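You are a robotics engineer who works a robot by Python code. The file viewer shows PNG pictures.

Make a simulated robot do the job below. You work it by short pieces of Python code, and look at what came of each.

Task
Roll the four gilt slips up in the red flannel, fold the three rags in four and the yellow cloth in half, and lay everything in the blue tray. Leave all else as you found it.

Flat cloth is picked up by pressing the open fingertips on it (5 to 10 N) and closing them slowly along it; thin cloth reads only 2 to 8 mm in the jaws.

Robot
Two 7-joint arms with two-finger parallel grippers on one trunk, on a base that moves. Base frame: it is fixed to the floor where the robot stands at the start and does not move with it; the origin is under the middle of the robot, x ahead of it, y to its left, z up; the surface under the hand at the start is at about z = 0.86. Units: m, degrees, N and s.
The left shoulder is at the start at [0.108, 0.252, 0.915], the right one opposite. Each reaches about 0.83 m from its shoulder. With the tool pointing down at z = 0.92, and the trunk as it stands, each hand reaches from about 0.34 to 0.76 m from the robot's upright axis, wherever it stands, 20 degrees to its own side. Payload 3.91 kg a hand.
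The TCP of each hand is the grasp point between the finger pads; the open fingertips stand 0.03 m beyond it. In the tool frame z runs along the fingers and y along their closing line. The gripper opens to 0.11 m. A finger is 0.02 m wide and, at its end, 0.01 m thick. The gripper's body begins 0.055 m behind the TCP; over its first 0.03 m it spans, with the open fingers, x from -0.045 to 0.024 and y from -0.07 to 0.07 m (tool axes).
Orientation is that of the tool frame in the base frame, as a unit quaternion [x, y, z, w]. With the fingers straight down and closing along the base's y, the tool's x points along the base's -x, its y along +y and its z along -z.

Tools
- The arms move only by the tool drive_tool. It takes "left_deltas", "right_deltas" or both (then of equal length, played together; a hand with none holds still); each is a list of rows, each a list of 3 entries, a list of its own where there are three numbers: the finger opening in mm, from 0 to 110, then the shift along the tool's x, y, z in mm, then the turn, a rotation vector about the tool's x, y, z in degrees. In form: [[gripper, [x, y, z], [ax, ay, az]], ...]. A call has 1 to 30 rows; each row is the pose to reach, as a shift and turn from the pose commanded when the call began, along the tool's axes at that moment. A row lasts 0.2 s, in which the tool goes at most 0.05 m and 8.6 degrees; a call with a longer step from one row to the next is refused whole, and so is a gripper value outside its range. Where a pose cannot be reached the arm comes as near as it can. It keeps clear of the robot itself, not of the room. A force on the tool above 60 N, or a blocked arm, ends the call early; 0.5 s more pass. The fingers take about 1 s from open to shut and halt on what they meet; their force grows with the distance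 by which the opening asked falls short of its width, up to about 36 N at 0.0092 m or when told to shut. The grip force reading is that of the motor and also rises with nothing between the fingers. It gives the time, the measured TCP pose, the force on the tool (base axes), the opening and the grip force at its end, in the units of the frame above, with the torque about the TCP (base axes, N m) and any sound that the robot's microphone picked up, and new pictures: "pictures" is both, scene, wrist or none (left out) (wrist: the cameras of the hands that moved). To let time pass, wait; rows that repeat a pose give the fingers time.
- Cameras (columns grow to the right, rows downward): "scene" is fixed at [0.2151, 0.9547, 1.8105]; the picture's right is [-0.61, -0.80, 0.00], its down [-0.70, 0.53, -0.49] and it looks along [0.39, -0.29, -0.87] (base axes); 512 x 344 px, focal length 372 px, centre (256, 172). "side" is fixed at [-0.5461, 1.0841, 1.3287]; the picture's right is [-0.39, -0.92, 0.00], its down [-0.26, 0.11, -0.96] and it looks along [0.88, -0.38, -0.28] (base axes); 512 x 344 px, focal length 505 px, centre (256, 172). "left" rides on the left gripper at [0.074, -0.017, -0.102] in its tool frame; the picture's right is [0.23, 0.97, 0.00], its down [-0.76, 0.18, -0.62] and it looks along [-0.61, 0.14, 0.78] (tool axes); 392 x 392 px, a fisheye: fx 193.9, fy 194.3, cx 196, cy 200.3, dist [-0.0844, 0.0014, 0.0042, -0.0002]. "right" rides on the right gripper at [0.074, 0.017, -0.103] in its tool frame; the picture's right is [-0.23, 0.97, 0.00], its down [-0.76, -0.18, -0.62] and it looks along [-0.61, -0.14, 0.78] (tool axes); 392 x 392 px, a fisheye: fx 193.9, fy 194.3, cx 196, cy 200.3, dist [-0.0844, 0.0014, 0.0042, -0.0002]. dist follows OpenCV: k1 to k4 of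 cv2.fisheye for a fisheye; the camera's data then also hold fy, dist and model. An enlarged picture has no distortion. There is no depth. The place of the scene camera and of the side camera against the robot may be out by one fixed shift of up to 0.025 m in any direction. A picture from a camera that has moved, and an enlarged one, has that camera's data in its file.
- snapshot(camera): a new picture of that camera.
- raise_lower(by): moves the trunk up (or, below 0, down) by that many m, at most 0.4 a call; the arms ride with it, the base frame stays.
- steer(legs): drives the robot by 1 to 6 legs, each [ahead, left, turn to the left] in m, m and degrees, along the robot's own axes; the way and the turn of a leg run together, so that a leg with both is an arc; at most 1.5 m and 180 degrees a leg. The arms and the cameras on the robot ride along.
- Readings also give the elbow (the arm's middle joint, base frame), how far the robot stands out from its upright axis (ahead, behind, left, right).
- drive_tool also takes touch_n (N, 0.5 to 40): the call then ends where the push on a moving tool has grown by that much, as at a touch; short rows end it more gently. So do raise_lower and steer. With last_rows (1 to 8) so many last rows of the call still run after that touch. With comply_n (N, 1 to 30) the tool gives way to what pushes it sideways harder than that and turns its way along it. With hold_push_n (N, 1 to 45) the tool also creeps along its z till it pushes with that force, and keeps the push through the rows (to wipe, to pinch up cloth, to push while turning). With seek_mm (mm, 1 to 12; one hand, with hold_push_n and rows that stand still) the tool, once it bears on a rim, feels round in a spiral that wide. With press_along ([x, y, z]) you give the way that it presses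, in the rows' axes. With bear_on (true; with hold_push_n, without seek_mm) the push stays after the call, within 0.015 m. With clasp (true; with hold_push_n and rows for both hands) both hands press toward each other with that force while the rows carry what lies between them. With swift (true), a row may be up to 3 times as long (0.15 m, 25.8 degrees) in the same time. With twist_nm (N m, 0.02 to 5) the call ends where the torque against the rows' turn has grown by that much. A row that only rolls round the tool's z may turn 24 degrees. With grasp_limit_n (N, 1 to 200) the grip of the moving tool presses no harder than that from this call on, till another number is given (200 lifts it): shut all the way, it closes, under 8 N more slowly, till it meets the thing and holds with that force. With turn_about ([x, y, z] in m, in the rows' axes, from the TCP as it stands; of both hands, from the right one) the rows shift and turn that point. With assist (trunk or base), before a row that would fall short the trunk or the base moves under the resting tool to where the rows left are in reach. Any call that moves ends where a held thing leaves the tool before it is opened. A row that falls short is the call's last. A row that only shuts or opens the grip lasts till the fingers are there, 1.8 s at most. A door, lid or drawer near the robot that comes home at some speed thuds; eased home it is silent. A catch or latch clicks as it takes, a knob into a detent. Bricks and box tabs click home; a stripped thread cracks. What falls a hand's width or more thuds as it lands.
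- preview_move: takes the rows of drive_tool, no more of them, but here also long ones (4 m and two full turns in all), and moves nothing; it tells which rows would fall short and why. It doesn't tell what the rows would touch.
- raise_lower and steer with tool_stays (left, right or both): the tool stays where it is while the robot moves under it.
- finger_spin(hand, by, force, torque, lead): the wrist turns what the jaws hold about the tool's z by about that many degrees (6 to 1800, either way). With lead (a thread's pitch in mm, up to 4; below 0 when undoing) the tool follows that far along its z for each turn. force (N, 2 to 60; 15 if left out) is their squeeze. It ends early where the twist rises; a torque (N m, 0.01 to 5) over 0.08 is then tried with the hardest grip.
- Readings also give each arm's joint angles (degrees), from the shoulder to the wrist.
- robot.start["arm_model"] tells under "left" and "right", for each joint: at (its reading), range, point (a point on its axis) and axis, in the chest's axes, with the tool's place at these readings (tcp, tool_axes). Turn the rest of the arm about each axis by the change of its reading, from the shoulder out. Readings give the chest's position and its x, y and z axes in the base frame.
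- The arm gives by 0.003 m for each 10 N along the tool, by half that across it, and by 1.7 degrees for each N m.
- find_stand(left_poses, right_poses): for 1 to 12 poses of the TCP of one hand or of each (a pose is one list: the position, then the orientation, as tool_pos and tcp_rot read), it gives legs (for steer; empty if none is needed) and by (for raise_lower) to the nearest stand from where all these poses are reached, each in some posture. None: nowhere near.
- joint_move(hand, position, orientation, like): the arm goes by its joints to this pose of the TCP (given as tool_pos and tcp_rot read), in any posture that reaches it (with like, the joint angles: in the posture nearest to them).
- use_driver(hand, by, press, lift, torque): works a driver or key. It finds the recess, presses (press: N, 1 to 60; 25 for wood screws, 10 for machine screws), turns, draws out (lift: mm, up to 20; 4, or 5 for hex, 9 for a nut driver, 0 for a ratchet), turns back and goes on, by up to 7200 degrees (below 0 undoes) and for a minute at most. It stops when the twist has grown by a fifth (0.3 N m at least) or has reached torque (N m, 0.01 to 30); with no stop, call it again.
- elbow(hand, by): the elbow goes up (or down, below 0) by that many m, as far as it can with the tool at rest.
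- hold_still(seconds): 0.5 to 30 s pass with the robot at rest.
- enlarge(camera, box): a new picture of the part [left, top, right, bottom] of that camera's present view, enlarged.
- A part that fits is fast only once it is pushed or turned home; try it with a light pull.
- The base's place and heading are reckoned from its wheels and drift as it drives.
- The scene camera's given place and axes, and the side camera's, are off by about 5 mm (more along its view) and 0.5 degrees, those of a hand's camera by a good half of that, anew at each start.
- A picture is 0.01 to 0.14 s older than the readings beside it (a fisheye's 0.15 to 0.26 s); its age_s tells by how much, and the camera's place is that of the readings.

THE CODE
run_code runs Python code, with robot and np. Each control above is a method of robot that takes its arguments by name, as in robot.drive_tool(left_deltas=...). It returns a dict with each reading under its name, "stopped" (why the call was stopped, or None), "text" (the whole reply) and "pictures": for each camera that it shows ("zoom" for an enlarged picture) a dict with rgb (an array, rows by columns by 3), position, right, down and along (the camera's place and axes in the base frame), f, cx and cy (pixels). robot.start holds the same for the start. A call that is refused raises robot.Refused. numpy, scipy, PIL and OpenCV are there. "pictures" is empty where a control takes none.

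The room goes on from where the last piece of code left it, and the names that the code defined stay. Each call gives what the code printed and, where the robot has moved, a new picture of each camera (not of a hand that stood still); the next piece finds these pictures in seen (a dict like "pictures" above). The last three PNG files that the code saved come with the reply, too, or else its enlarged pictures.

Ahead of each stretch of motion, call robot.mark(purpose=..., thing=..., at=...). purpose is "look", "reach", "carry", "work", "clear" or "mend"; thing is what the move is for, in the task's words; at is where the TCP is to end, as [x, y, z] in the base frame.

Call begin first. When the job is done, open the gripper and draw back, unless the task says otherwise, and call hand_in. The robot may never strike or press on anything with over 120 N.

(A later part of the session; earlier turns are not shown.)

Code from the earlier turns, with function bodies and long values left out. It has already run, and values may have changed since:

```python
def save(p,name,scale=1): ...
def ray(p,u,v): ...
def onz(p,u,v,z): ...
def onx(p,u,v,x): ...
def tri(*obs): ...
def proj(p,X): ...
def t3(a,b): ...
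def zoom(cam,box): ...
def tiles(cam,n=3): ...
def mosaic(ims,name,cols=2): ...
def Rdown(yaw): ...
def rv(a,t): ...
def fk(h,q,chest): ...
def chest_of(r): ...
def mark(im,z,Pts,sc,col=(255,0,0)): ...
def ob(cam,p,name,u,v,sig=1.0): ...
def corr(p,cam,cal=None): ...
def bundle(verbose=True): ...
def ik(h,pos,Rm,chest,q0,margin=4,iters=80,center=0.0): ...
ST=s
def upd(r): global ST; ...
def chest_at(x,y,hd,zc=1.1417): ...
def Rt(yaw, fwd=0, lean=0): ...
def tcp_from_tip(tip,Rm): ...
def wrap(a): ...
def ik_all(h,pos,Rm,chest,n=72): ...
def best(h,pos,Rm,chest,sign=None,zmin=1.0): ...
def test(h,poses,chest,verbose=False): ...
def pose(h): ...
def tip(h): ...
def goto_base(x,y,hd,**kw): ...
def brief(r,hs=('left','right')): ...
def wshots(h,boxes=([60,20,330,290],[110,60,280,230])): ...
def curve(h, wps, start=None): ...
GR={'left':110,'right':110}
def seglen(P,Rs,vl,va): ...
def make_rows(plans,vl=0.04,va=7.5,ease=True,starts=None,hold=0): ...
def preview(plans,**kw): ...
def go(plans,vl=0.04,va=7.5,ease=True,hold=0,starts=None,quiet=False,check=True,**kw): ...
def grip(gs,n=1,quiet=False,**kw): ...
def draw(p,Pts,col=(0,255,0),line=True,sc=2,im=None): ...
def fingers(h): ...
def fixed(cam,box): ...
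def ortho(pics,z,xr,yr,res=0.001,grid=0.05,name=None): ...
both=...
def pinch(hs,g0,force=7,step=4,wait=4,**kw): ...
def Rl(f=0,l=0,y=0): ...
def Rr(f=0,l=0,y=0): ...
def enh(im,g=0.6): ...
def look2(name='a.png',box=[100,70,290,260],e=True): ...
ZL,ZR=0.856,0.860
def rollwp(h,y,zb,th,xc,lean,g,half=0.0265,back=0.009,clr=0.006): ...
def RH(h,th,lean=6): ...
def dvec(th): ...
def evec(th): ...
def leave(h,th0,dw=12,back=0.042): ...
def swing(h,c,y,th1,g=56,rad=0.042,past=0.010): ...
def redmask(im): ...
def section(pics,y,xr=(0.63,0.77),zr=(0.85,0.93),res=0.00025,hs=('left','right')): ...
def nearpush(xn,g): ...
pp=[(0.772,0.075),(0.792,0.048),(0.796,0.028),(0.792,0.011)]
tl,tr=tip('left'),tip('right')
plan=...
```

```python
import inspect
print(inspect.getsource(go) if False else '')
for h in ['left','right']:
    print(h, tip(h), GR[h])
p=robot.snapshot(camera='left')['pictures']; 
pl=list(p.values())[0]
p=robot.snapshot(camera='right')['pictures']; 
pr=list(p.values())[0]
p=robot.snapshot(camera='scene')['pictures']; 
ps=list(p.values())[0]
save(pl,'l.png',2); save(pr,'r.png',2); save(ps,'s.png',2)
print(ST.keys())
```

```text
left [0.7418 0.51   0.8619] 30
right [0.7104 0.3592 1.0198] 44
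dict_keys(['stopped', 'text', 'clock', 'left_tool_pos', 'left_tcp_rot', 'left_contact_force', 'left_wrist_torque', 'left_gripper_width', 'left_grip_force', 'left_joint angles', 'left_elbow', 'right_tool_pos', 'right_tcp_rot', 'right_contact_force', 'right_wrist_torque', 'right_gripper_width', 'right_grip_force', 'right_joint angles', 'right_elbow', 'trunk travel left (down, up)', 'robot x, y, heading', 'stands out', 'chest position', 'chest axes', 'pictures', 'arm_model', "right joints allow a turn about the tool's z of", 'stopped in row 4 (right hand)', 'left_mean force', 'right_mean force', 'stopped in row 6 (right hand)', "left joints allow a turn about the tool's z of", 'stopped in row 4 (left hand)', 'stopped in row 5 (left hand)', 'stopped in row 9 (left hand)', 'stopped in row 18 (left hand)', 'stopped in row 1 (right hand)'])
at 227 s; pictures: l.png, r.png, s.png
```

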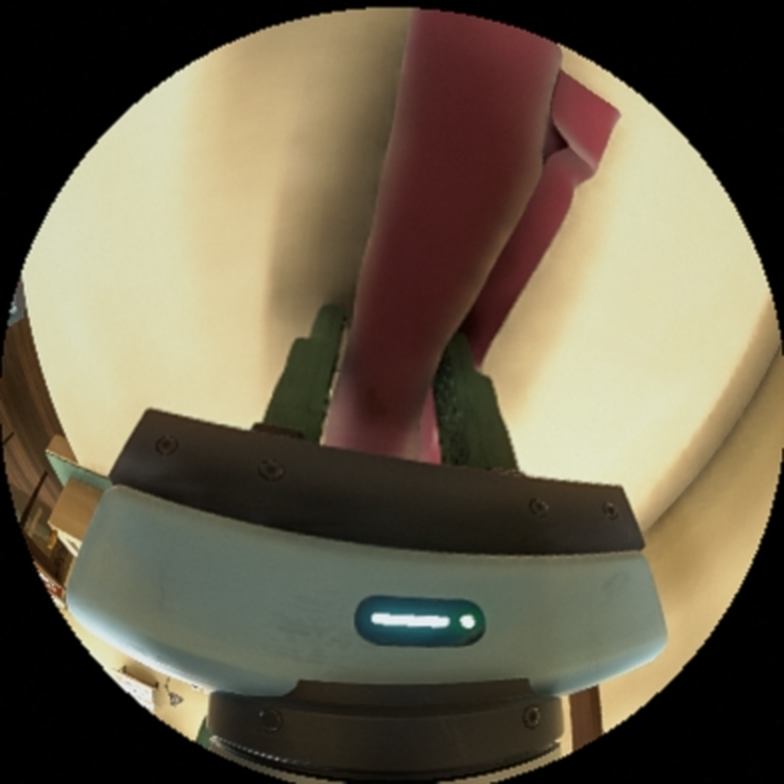

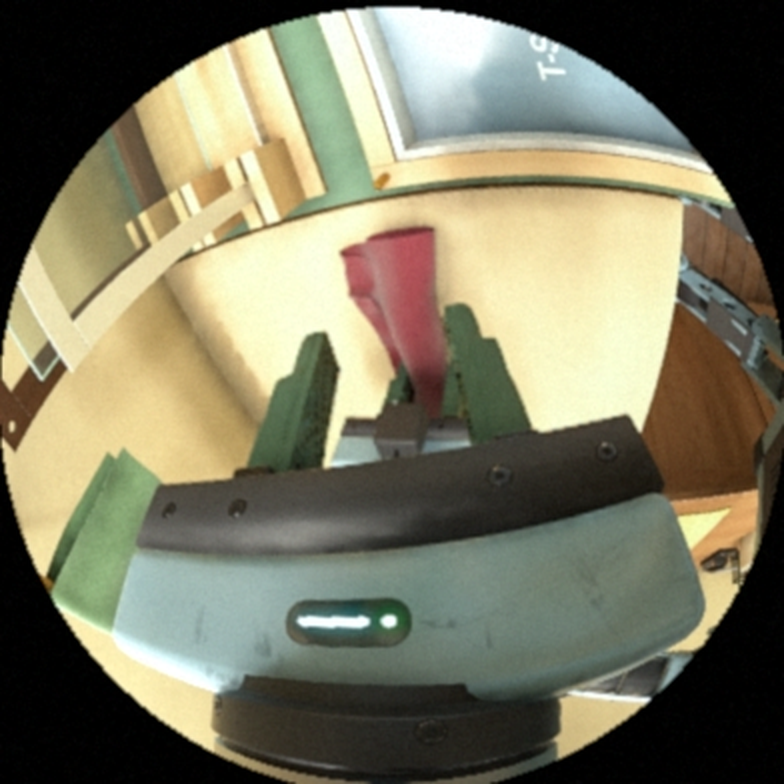

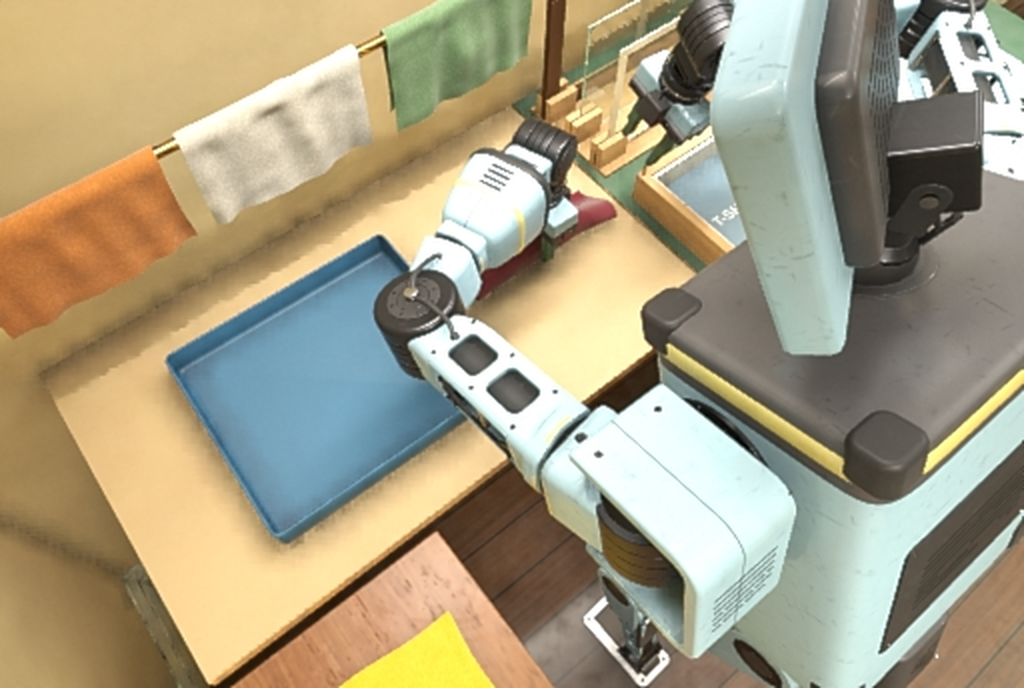

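```python
robot.mark(purpose='reach',thing='red flannel roll',at=[float(v) for v in pose('left')[0]])
r=grip({'left':14},n=3,grasp_limit_n=14)
print(r['text'][:900] if isinstance(r,dict) else r)
print(ST['left_gripper_width'],ST['left_grip_force'],ST['left_contact_force'])
```

```text
left tip [0.7417 0.5101 0.8618] w 31.4 gf 13.1 F [0.2, -0.2, 0.3] q [ 95   9 -86  79  75 -88 -20] elb [0.61 0.79 1.1 ]
  | left joints allow a turn about the tool's z of: [150.0, -210.0]
clock: 227.8
left_tool_pos: [0.7417, 0.5101, 0.8918]
left_tcp_rot: [0.706, 0.708, -0.001, 0.0]
left_contact_force: [0.2, -0.2, 0.3]
left_mean force: [0.3, -0.13, 0.46]
left_wrist_torque: [0.01, 0.03, 0.0]
left_gripper_width: 0.0314
left_grip_force: 13.1
left_joint angles: [95.3, 9.4, -86.5, 79.4, 74.7, -87.9, -20.3]
left_elbow: [0.6081, 0.7881, 1.0998]
right_tool_pos: [0.703, 0.356, 1.0489]
right_tcp_rot: [0.705, -0.696, 0.05, -0.126]
right_contact_force: [0.2, 0.2, 0.4]
right_mean force: [0.22, 0.19, 0.46]
right_wrist_torque: [-0.03, 0.03, -0.01]
right_gripper_width: 0.0459
right_grip_force: 0.0
right_joint angles: [113.3, 44.3, -84.8, 118.7, 82.5, -85.3, -15.9]
right_elbow: [0.5469, 0.0481, 1.2019]
left joints allow a turn about the tool's z of: [150.0, -210.0]
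trunk travel left (down, up): [-0.447, 0.067]
robot x, y, heading: [0.2416, 0.5092, -0.0]
stands out: [0.56, 0.28, 0.34, 0.53]
0.0314 13.1 [0.2, -0.2, 0.3]
at 228 s; pictures: scene, side
```

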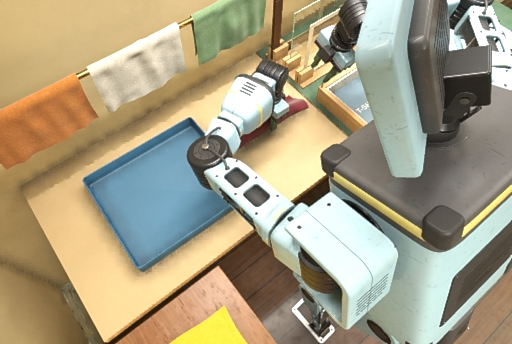

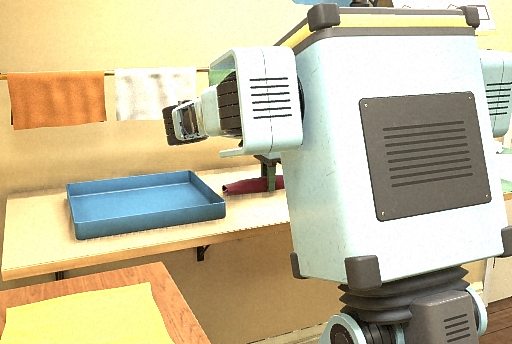

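```python
robot.mark(purpose='carry',thing='red flannel roll',at=[0.75,0.51,0.975])
t=tip('left')
r=go({'left':[(t+np.array([0.002,0,0.02]),Rl(0,0),14),(t+np.array([0.008,0.0,0.085]),Rl(3,0),14)]},vl=0.015,pictures='none')
print(ST['left_gripper_width'],ST['left_grip_force'],ST['left_contact_force'])
pl=list(robot.snapshot(camera='left')['pictures'].values())[0]
pr=list(robot.snapshot(camera='right')['pictures'].values())[0]
save(pl,'l.png',2); save(pr,'r.png',2)
z=zoom('side',[200,130,310,210]); save(z,'z.png',1)
```

```text
STOPPED stopped in row 6 (left hand): the held thing left the tool; the commanded pose is now the measured one
left tip [0.748  0.5101 0.9264] w 16.3 gf 0.0 F [0.6, -0.2, 0.4] q [100  10 -83  82  77 -93 -19] elb [0.61 0.79 1.13]
  | left joints allow a turn about the tool's z of: [150.0, -200.0]
  | stopped in row 6 (left hand): the held thing left the tool; the commanded pose is now the measured one
0.0163 0.0 [0.6, -0.2, 0.4]
at 229 s; pictures: scene, left, side, l.png, r.png, z.png
```

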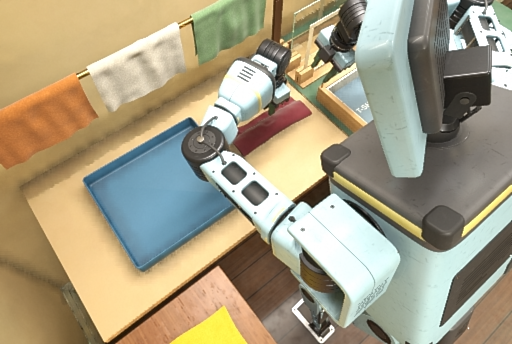

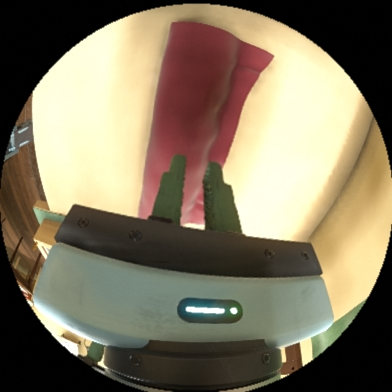

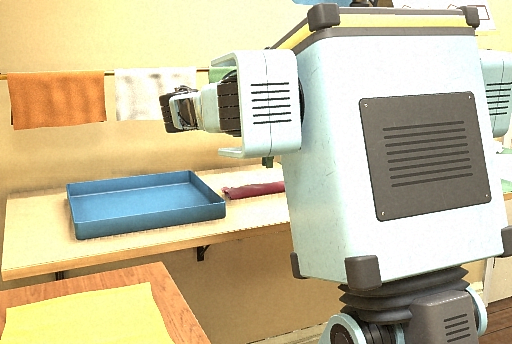

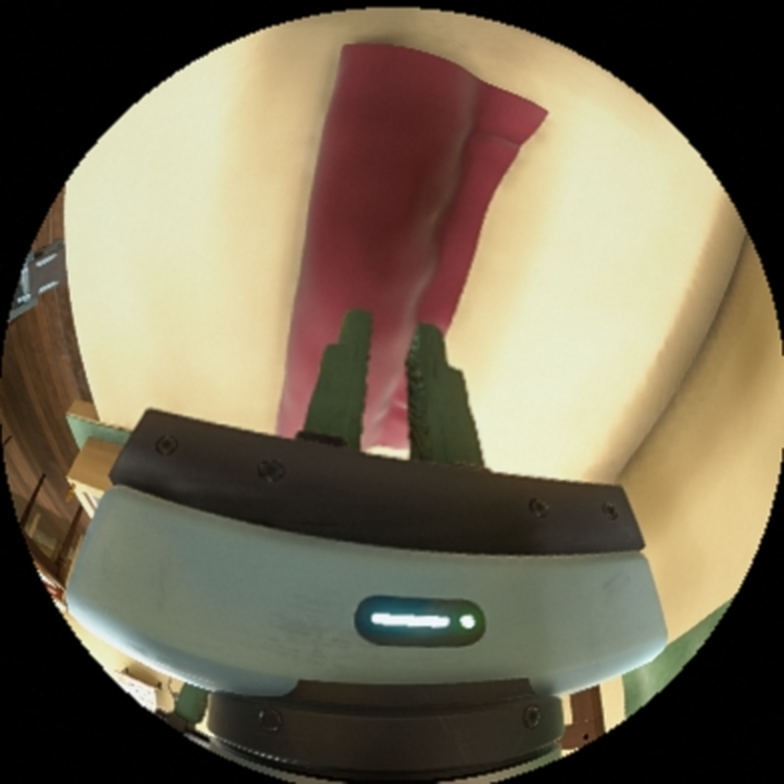

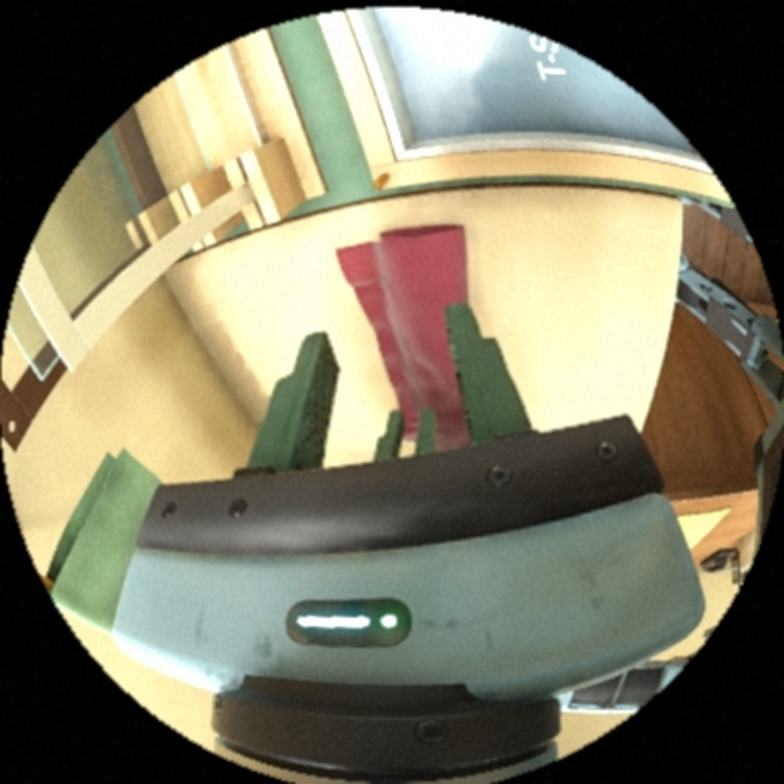

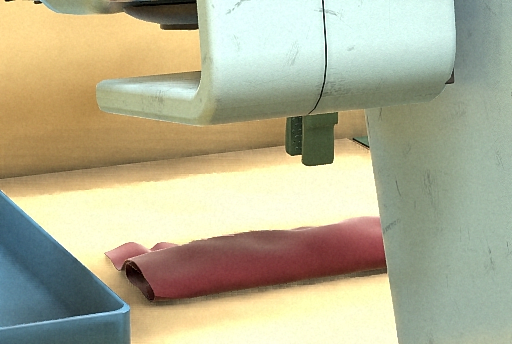

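```python
pl=list(robot.snapshot(camera='left')['pictures'].values())[0]
pr=list(robot.snapshot(camera='right')['pictures'].values())[0]
import inspect
z1=zoom('side',[215,170,295,215]); save(z1,'z1.png',2)
z2=fixed('scene',[225,85,325,160]); save(z2,'z2.png',2)
both(0.875,(0.66,0.84),'b.png',0.0005,(0.48,0.68),(0.34,0.54))
```

```text
at 229 s; pictures: z1.png, z2.png, b.png
```

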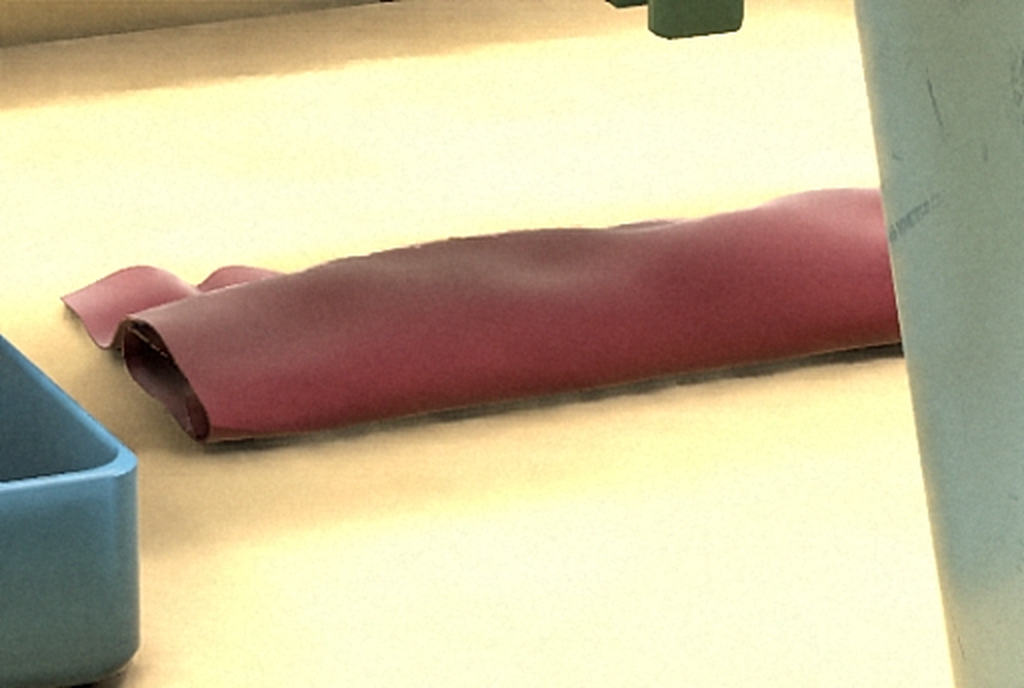

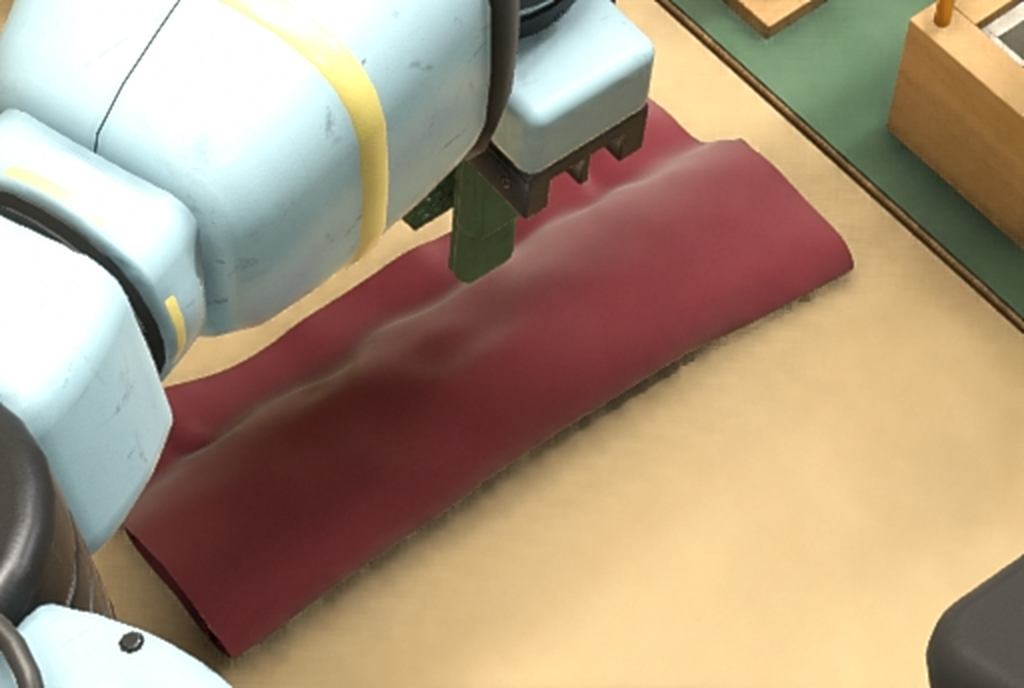

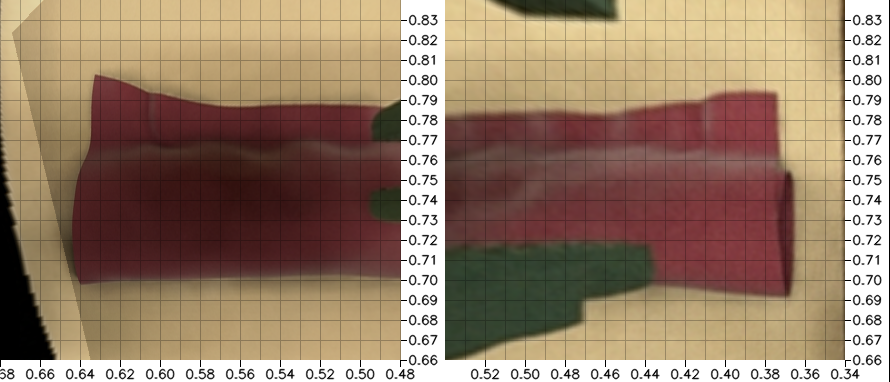

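```python
import os, glob
print(sorted(glob.glob('*.png'),key=os.path.getmtime))
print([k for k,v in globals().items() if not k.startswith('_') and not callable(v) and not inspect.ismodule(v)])
ps=robot.start['pictures']['scene']
save(ps,'s0.png',2)
```

```text
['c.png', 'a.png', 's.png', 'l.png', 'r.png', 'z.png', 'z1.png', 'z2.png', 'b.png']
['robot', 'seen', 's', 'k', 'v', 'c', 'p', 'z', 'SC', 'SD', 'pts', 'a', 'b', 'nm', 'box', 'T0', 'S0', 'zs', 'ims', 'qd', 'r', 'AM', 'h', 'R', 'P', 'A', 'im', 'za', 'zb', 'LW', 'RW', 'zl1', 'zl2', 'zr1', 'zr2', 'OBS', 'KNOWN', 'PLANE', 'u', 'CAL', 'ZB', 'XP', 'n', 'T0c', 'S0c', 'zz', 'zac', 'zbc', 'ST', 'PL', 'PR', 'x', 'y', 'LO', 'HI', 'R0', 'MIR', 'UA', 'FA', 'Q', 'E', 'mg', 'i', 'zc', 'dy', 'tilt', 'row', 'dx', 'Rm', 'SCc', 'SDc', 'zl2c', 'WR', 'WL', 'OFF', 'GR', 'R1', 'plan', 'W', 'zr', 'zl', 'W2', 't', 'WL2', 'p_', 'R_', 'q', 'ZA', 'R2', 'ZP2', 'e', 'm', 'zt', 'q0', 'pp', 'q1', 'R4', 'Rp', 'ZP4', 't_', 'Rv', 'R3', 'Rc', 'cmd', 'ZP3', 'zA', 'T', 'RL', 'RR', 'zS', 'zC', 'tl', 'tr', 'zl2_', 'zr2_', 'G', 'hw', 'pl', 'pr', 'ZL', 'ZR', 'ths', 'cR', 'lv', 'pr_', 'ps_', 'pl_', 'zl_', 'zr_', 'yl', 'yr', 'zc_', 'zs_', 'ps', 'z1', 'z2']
at 229 s; pictures: s0.png
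```

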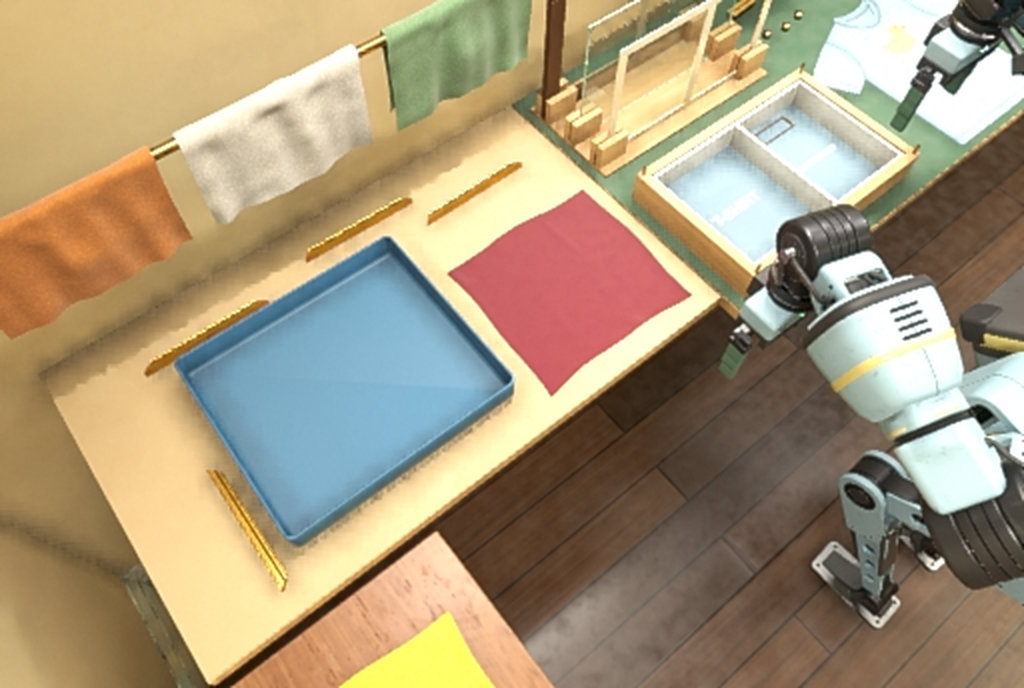

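```python
pc=corr(ps,'scene')
def P(u,v,z=0.862): return onz(pc,u/2,v/2,z)
for a,b in [((429,220),(521,165)),((307,257),(410,201)),((146,371),(266,302)),((211,471),(285,587))]:
    A_,B_=P(*a),P(*b); print(A_.round(3),B_.round(3),np.linalg.norm(A_-B_).round(3))
for c in [(449,273),(583,190),(690,295),(552,393)]:
    print(P(*c,0.858).round(3))
for nm in ['za','zb','zl1','zl2','zr1','zr2','ZP2','ZP3','ZP4','zA','zS','zC']:
    v=globals()[nm]; print(nm,type(v), v['position'] if isinstance(v,dict) and 'position' in v else '')
```

```text
[0.894 0.616 0.862] [0.897 0.427 0.862] 0.189
[0.949 0.808 0.862] [0.945 0.619 0.862] 0.189
[0.914 1.09  0.862] [0.914 0.898 0.862] 0.192
[0.722 1.084 0.862] [0.531 1.079 0.862] 0.191
[0.793 0.648 0.858]
[0.795 0.376 0.858]
[0.538 0.379 0.858]
[0.538 0.65  0.858]
za <class 'dict'> [0.2151 0.9547 1.8105]
zb <class 'dict'> [-0.5461  1.0841  1.3287]
zl1 <class 'dict'> [0.314  0.4206 1.1102]
zl2 <class 'dict'> [0.314  0.4206 1.1102]
zr1 <class 'dict'> [0.424  0.027  1.1835]
zr2 <class 'dict'> [0.424  0.027  1.1835]
ZP2 <class 'numpy.ndarray'> 
ZP3 <class 'numpy.ndarray'> 
ZP4 <class 'numpy.ndarray'> 
zA <class 'dict'> [0.8816 1.1598 0.9796]
zS <class 'dict'> [-0.5362  1.1003  1.3243]
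zC <class 'dict'> [0.2223 0.9727 1.8116]
at 229 s; pictures: none, as the robot has not moved
```

```python
robot.mark(purpose='mend',thing='red flannel roll',at=[0.733,0.508,0.888])
r=go({'left':[(np.array([0.738,0.509,0.922]),Rl(1,0),50),(np.array([0.733,0.508,0.905]),Rl(0,0),77),(np.array([0.733,0.508,0.885]),Rl(0,0),77)]},vl=0.01,pictures='none')
look2('a.png')
```

```text
left tip [0.7332 0.508  0.8852] w 77.3 gf 0.0 F [0.4, -0.3, 0.4] q [ 96  10 -84  83  75 -91 -18] elb [0.61 0.79 1.11]
  | left joints allow a turn about the tool's z of: [150.0, -200.0]
at 231 s; pictures: scene, left, side, a.png
```

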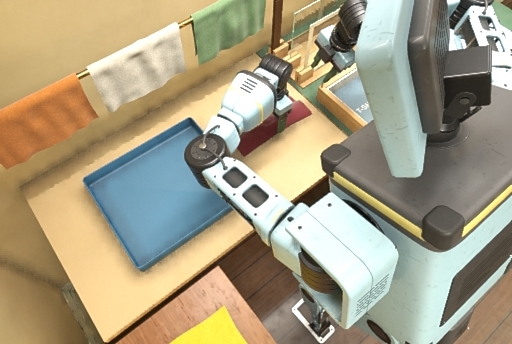

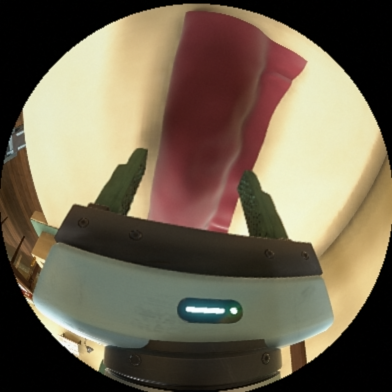

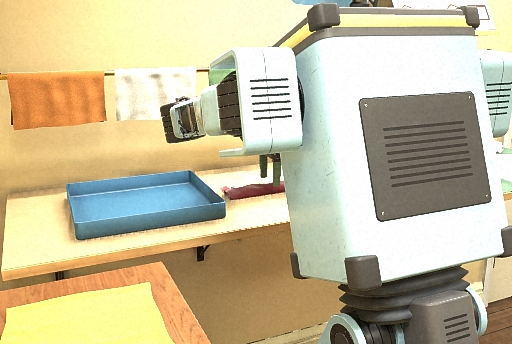

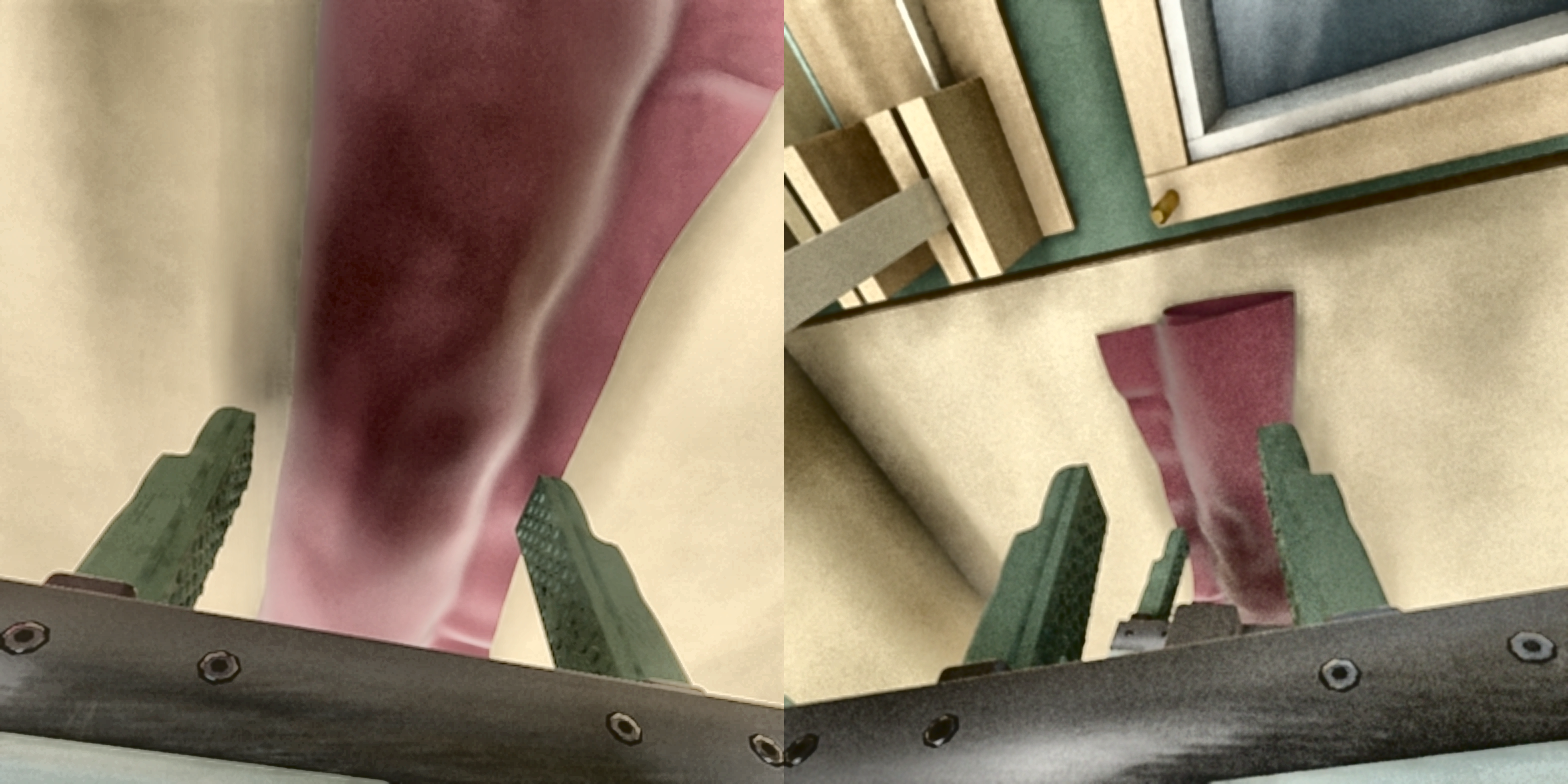

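```python
r=go({'left':[(np.array([0.733,0.508,0.854]),Rl(0,0),77)]},vl=0.005,ease=False,touch_n=3,pictures='none')
print(ST['left_contact_force'])
```

```text
STOPPED stopped in row 7 (left hand): the force on the tool changed by as much as was asked; the commanded pose now lies on the row's line, as far along as the tool got
left tip [0.7334 0.5079 0.857 ] w 77.3 gf 0.0 F [0.4, 0.1, 0.8] q [ 94   9 -86  81  73 -89 -19] elb [0.61 0.79 1.09]
  | left joints allow a turn about the tool's z of: [150.0, -210.0]
  | stopped in row 7 (left hand): the force on the tool changed by as much as was asked; the commanded pose now lies on the row's line, as far along as the tool got
[0.4, 0.1, 0.8]
at 233 s; pictures: scene, left, side
```

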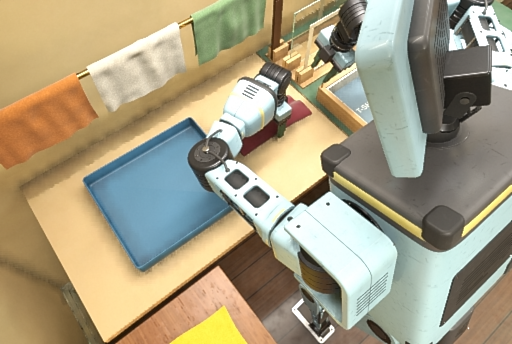

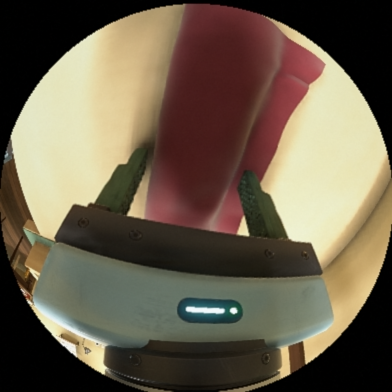

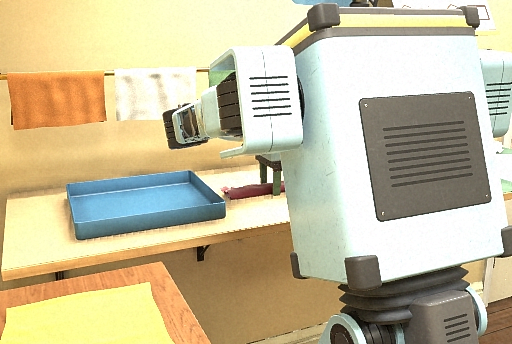

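```python
t=tip('left')
r=go({'left':[(np.array([0.747,0.508,0.8573]),Rl(0,0),38)]},vl=0.002,ease=False,pictures='none',grasp_limit_n=25)
print(ST['left_gripper_width'],ST['left_grip_force'],ST['left_contact_force'])
r=grip({'left':0},n=3,grasp_limit_n=25)
look2('a.png')
```

```text
left tip [0.7464 0.5087 0.8571] w 37.4 gf 0.3 F [0.2, -0.3, 1.1] q [ 94   9 -85  77  73 -88 -22] elb [0.61 0.78 1.09]
  | left joints allow a turn about the tool's z of: [150.0, -210.0]
0.0374 0.3 [0.2, -0.3, 1.1]
left tip [0.7469 0.5078 0.8576] w 25.2 gf 21.9 F [0.9, -0.1, 3.2] q [ 94   9 -85  78  73 -88 -22] elb [0.61 0.78 1.09]
  | left joints allow a turn about the tool's z of: [150.0, -210.0]
at 237 s; pictures: scene, left, side, a.png
```

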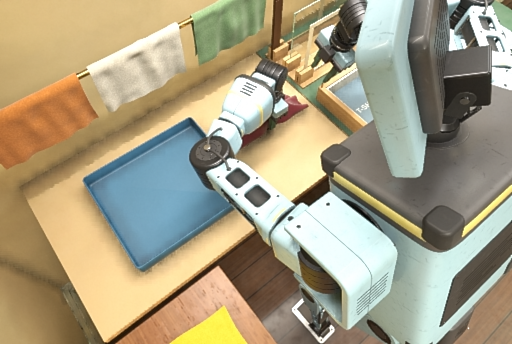

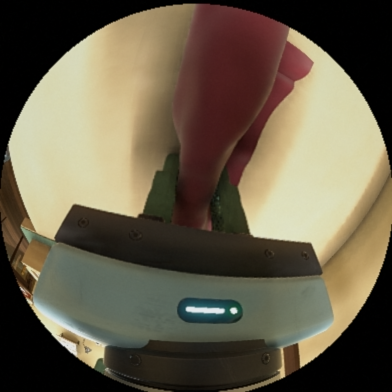

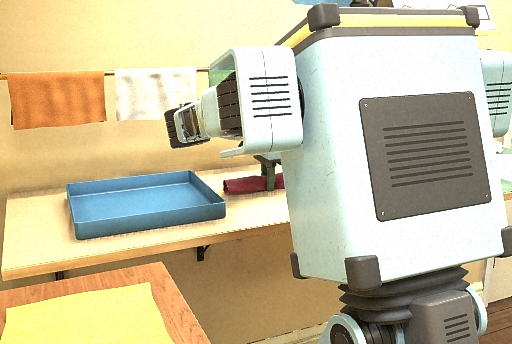

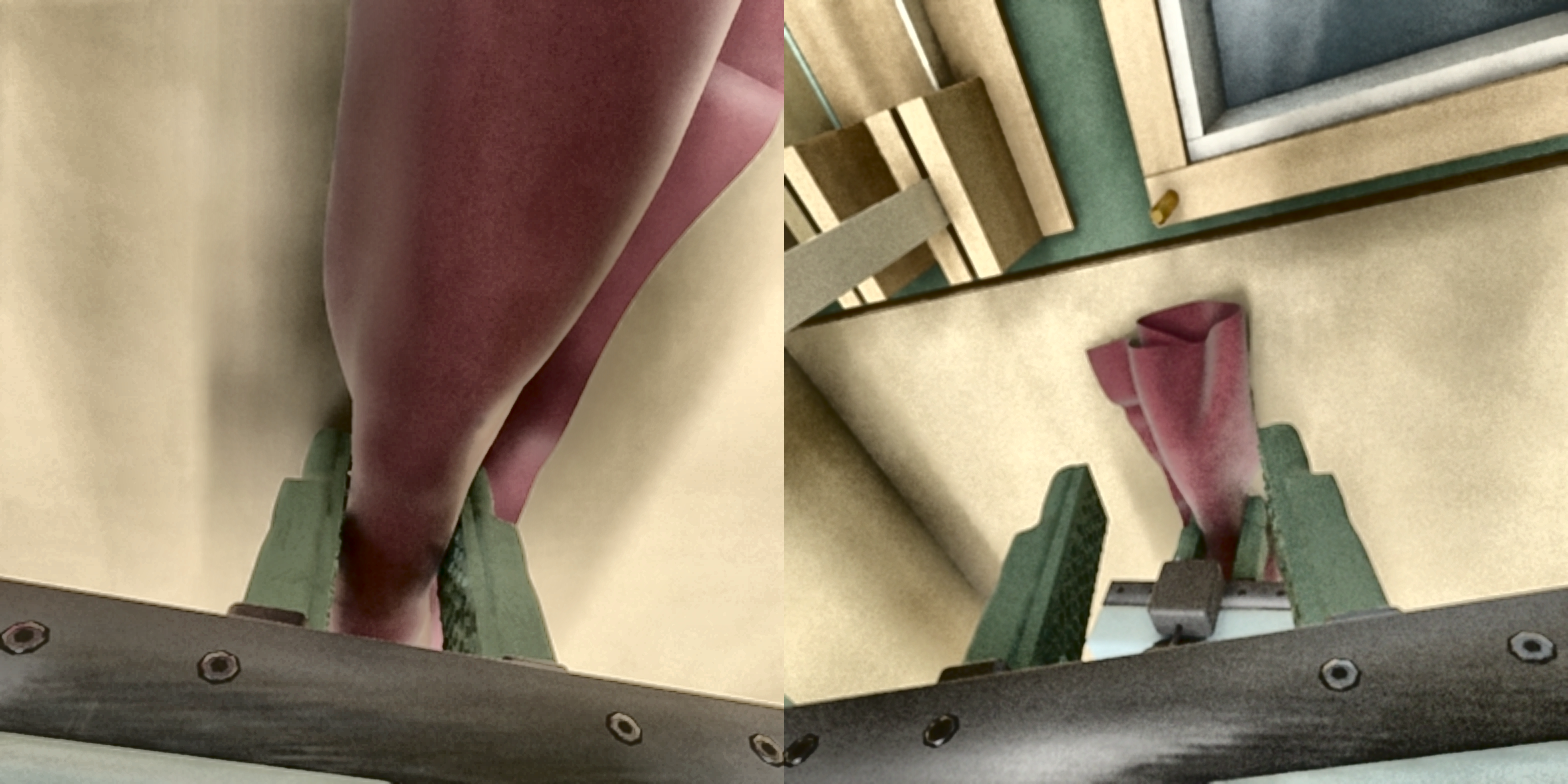

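```python
robot.mark(purpose='carry',thing='red flannel roll',at=[0.747,0.508,0.915])
t=tip('left')
r=go({'left':[(t+np.array([0.0,0,0.025]),Rl(0,0),0)]},vl=0.004,ease=False,pictures='none')
print(ST['left_gripper_width'],ST['left_grip_force'],ST['left_contact_force'])
look2('a.png')
z=zoom('side',[215,160,295,215]); save(z,'z.png',2)
```

```text
left tip [0.745  0.5071 0.8819] w 24.4 gf 19.1 F [-3.0, -0.3, -0.2] q [ 96   9 -84  79  75 -91 -22] elb [0.61 0.78 1.1 ]
  | left joints allow a turn about the tool's z of: [150.0, -210.0]
0.0244 19.1 [-3.0, -0.3, -0.2]
at 241 s; pictures: scene, left, side, a.png, z.png
```

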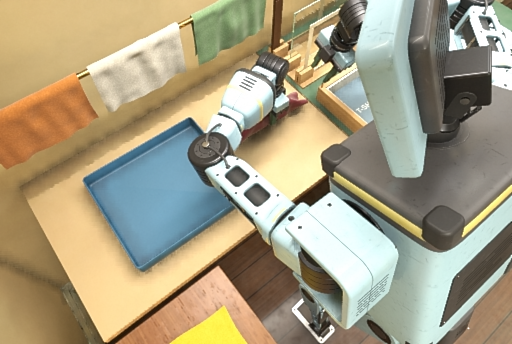

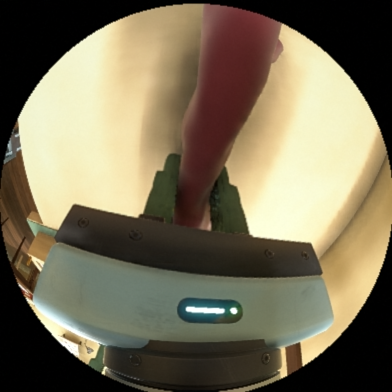

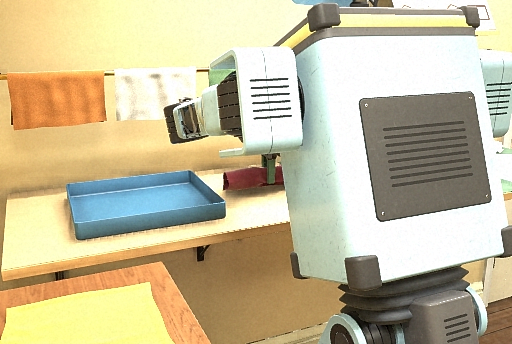

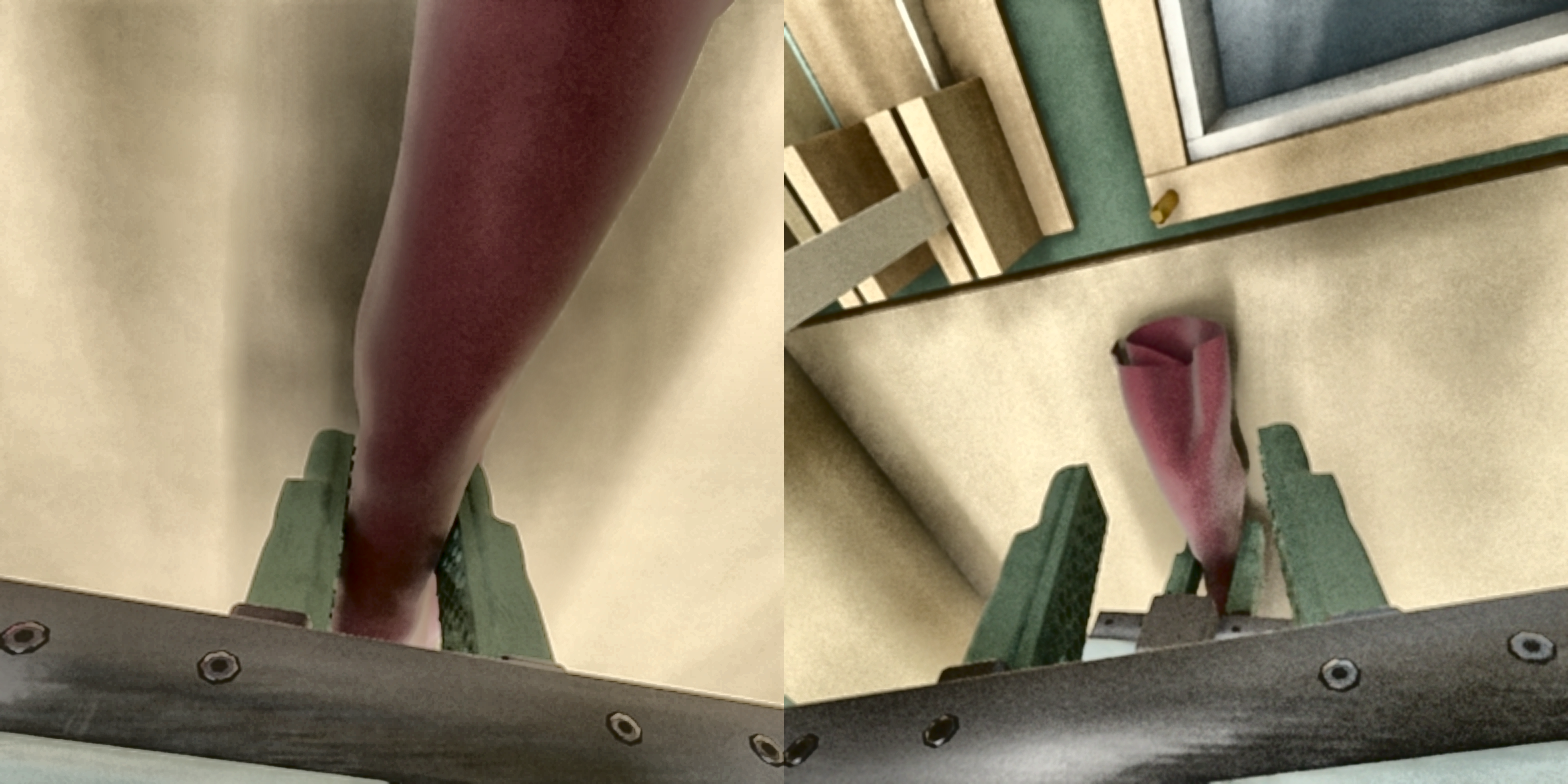

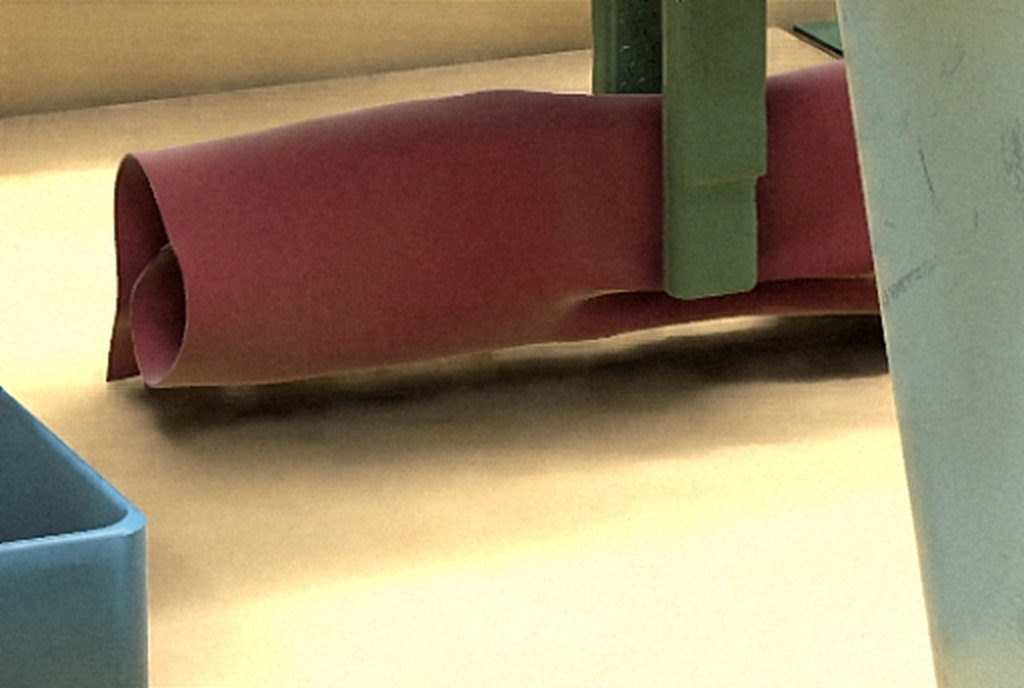

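```python
t=tip('left')
planA={'left':[(np.array([0.742,0.53,0.95]),Rl(0,0),0),(np.array([0.735,0.66,0.975]),Rt(-65),0),(np.array([0.732,0.82,0.972]),Rt(-20),0),(np.array([0.732,0.915,0.945]),Rt(0),0)]}
ch=chest_of(ST)
print(test('left',[('a',np.array([0.735,0.66,0.975]),Rt(-65)),('b',np.array([0.732,0.82,0.972]),Rt(-20)),('c',np.array([0.732,0.915,0.945]),Rt(0)),('d',np.array([0.732,0.95,0.88]),Rt(0,0,10)),('e',np.array([0.732,0.988,0.874]),Rt(0,0,30)),('f',np.array([0.732,1.02,0.93]),Rt(0,0,30))],ch,True))
print(preview(planA))
```

```text
a (array([ 126.,   32., -109.,   99.,  101.,  -77.,   -1.]), array([0.57, 0.92, 1.26])) (array([ 149.,   17., -143.,   99.,  -51.,   52.,  166.]), array([0.56, 0.84, 1.37]))
b (array([ 130.,   53., -115.,  102.,   99.,  -79.,   25.]), array([0.5 , 1.01, 1.25])) (array([ 111.,   56.,  -89.,  102.,  -90.,   91., -154.]), array([0.5 , 1.02, 1.19]))
c (array([ 126.,   63., -114.,   96.,   96.,  -79.,   31.]), array([0.46, 1.05, 1.22])) (array([ 110.,   65.,  -93.,   96.,  -91.,   86., -148.]), array([0.46, 1.05, 1.19]))
d (array([ 107.,   67., -101.,   86.,   99.,  -72.,   16.]), array([0.44, 1.06, 1.17])) (array([127.,  -5., 130.,  86.,  71.,  64., 109.]), array([0.61, 0.76, 1.26]))
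e (array([ 99.,  67., -96.,  65., 124., -76., -11.]), array([0.44, 1.06, 1.15])) (array([116.,  11., 124.,  65.,  79.,  90., 108.]), array([0.61, 0.85, 1.2 ]))
f (array([ 114.,   68., -110.,   61.,  129.,  -82.,  -14.]), array([0.44, 1.06, 1.19])) (array([124.,  17., 125.,  61.,  69.,  92., 111.]), array([0.59, 0.88, 1.24]))
a:37/3 b:32/18 c:32/23 d:42/17 e:38/23 f:32/21
preview 15 rows: every row is in reach
every row is in reach
at 246 s; pictures: scene, side
```

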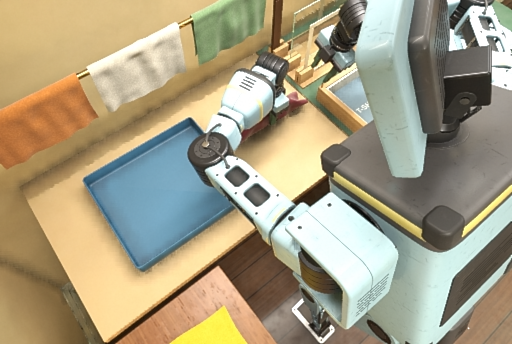

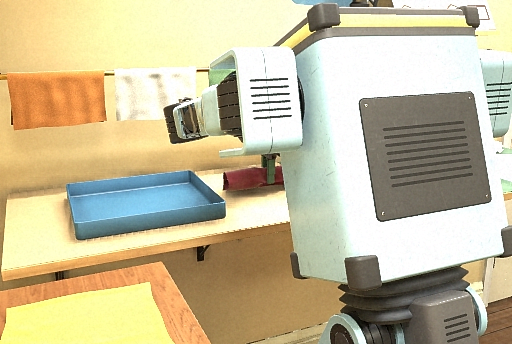

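```python
robot.mark(purpose='carry',thing='red flannel roll',at=[0.732,1.003,0.90])
r=go(planA,vl=0.025,va=5,pictures='none')
print(ST['left_gripper_width'],ST['left_grip_force'],ST['left_contact_force'])
z1=fixed('scene',[75,110,265,280]); save(z1,'z1.png',2)
z2=fixed('side',[55,140,235,250]); save(z2,'z2.png',2)
```

```text
left tip [0.7321 0.9127 0.9472] w 24.4 gf 21.4 F [-0.1, -5.5, -1.0] q [ 93  64 -70  97  82 -94  32] elb [0.45 1.05 1.15]
  | left joints allow a turn about the tool's z of: [200.0, -140.0]
0.0244 21.4 [-0.1, -5.5, -1.0]
at 254 s; pictures: scene, left, side, z1.png, z2.png
```

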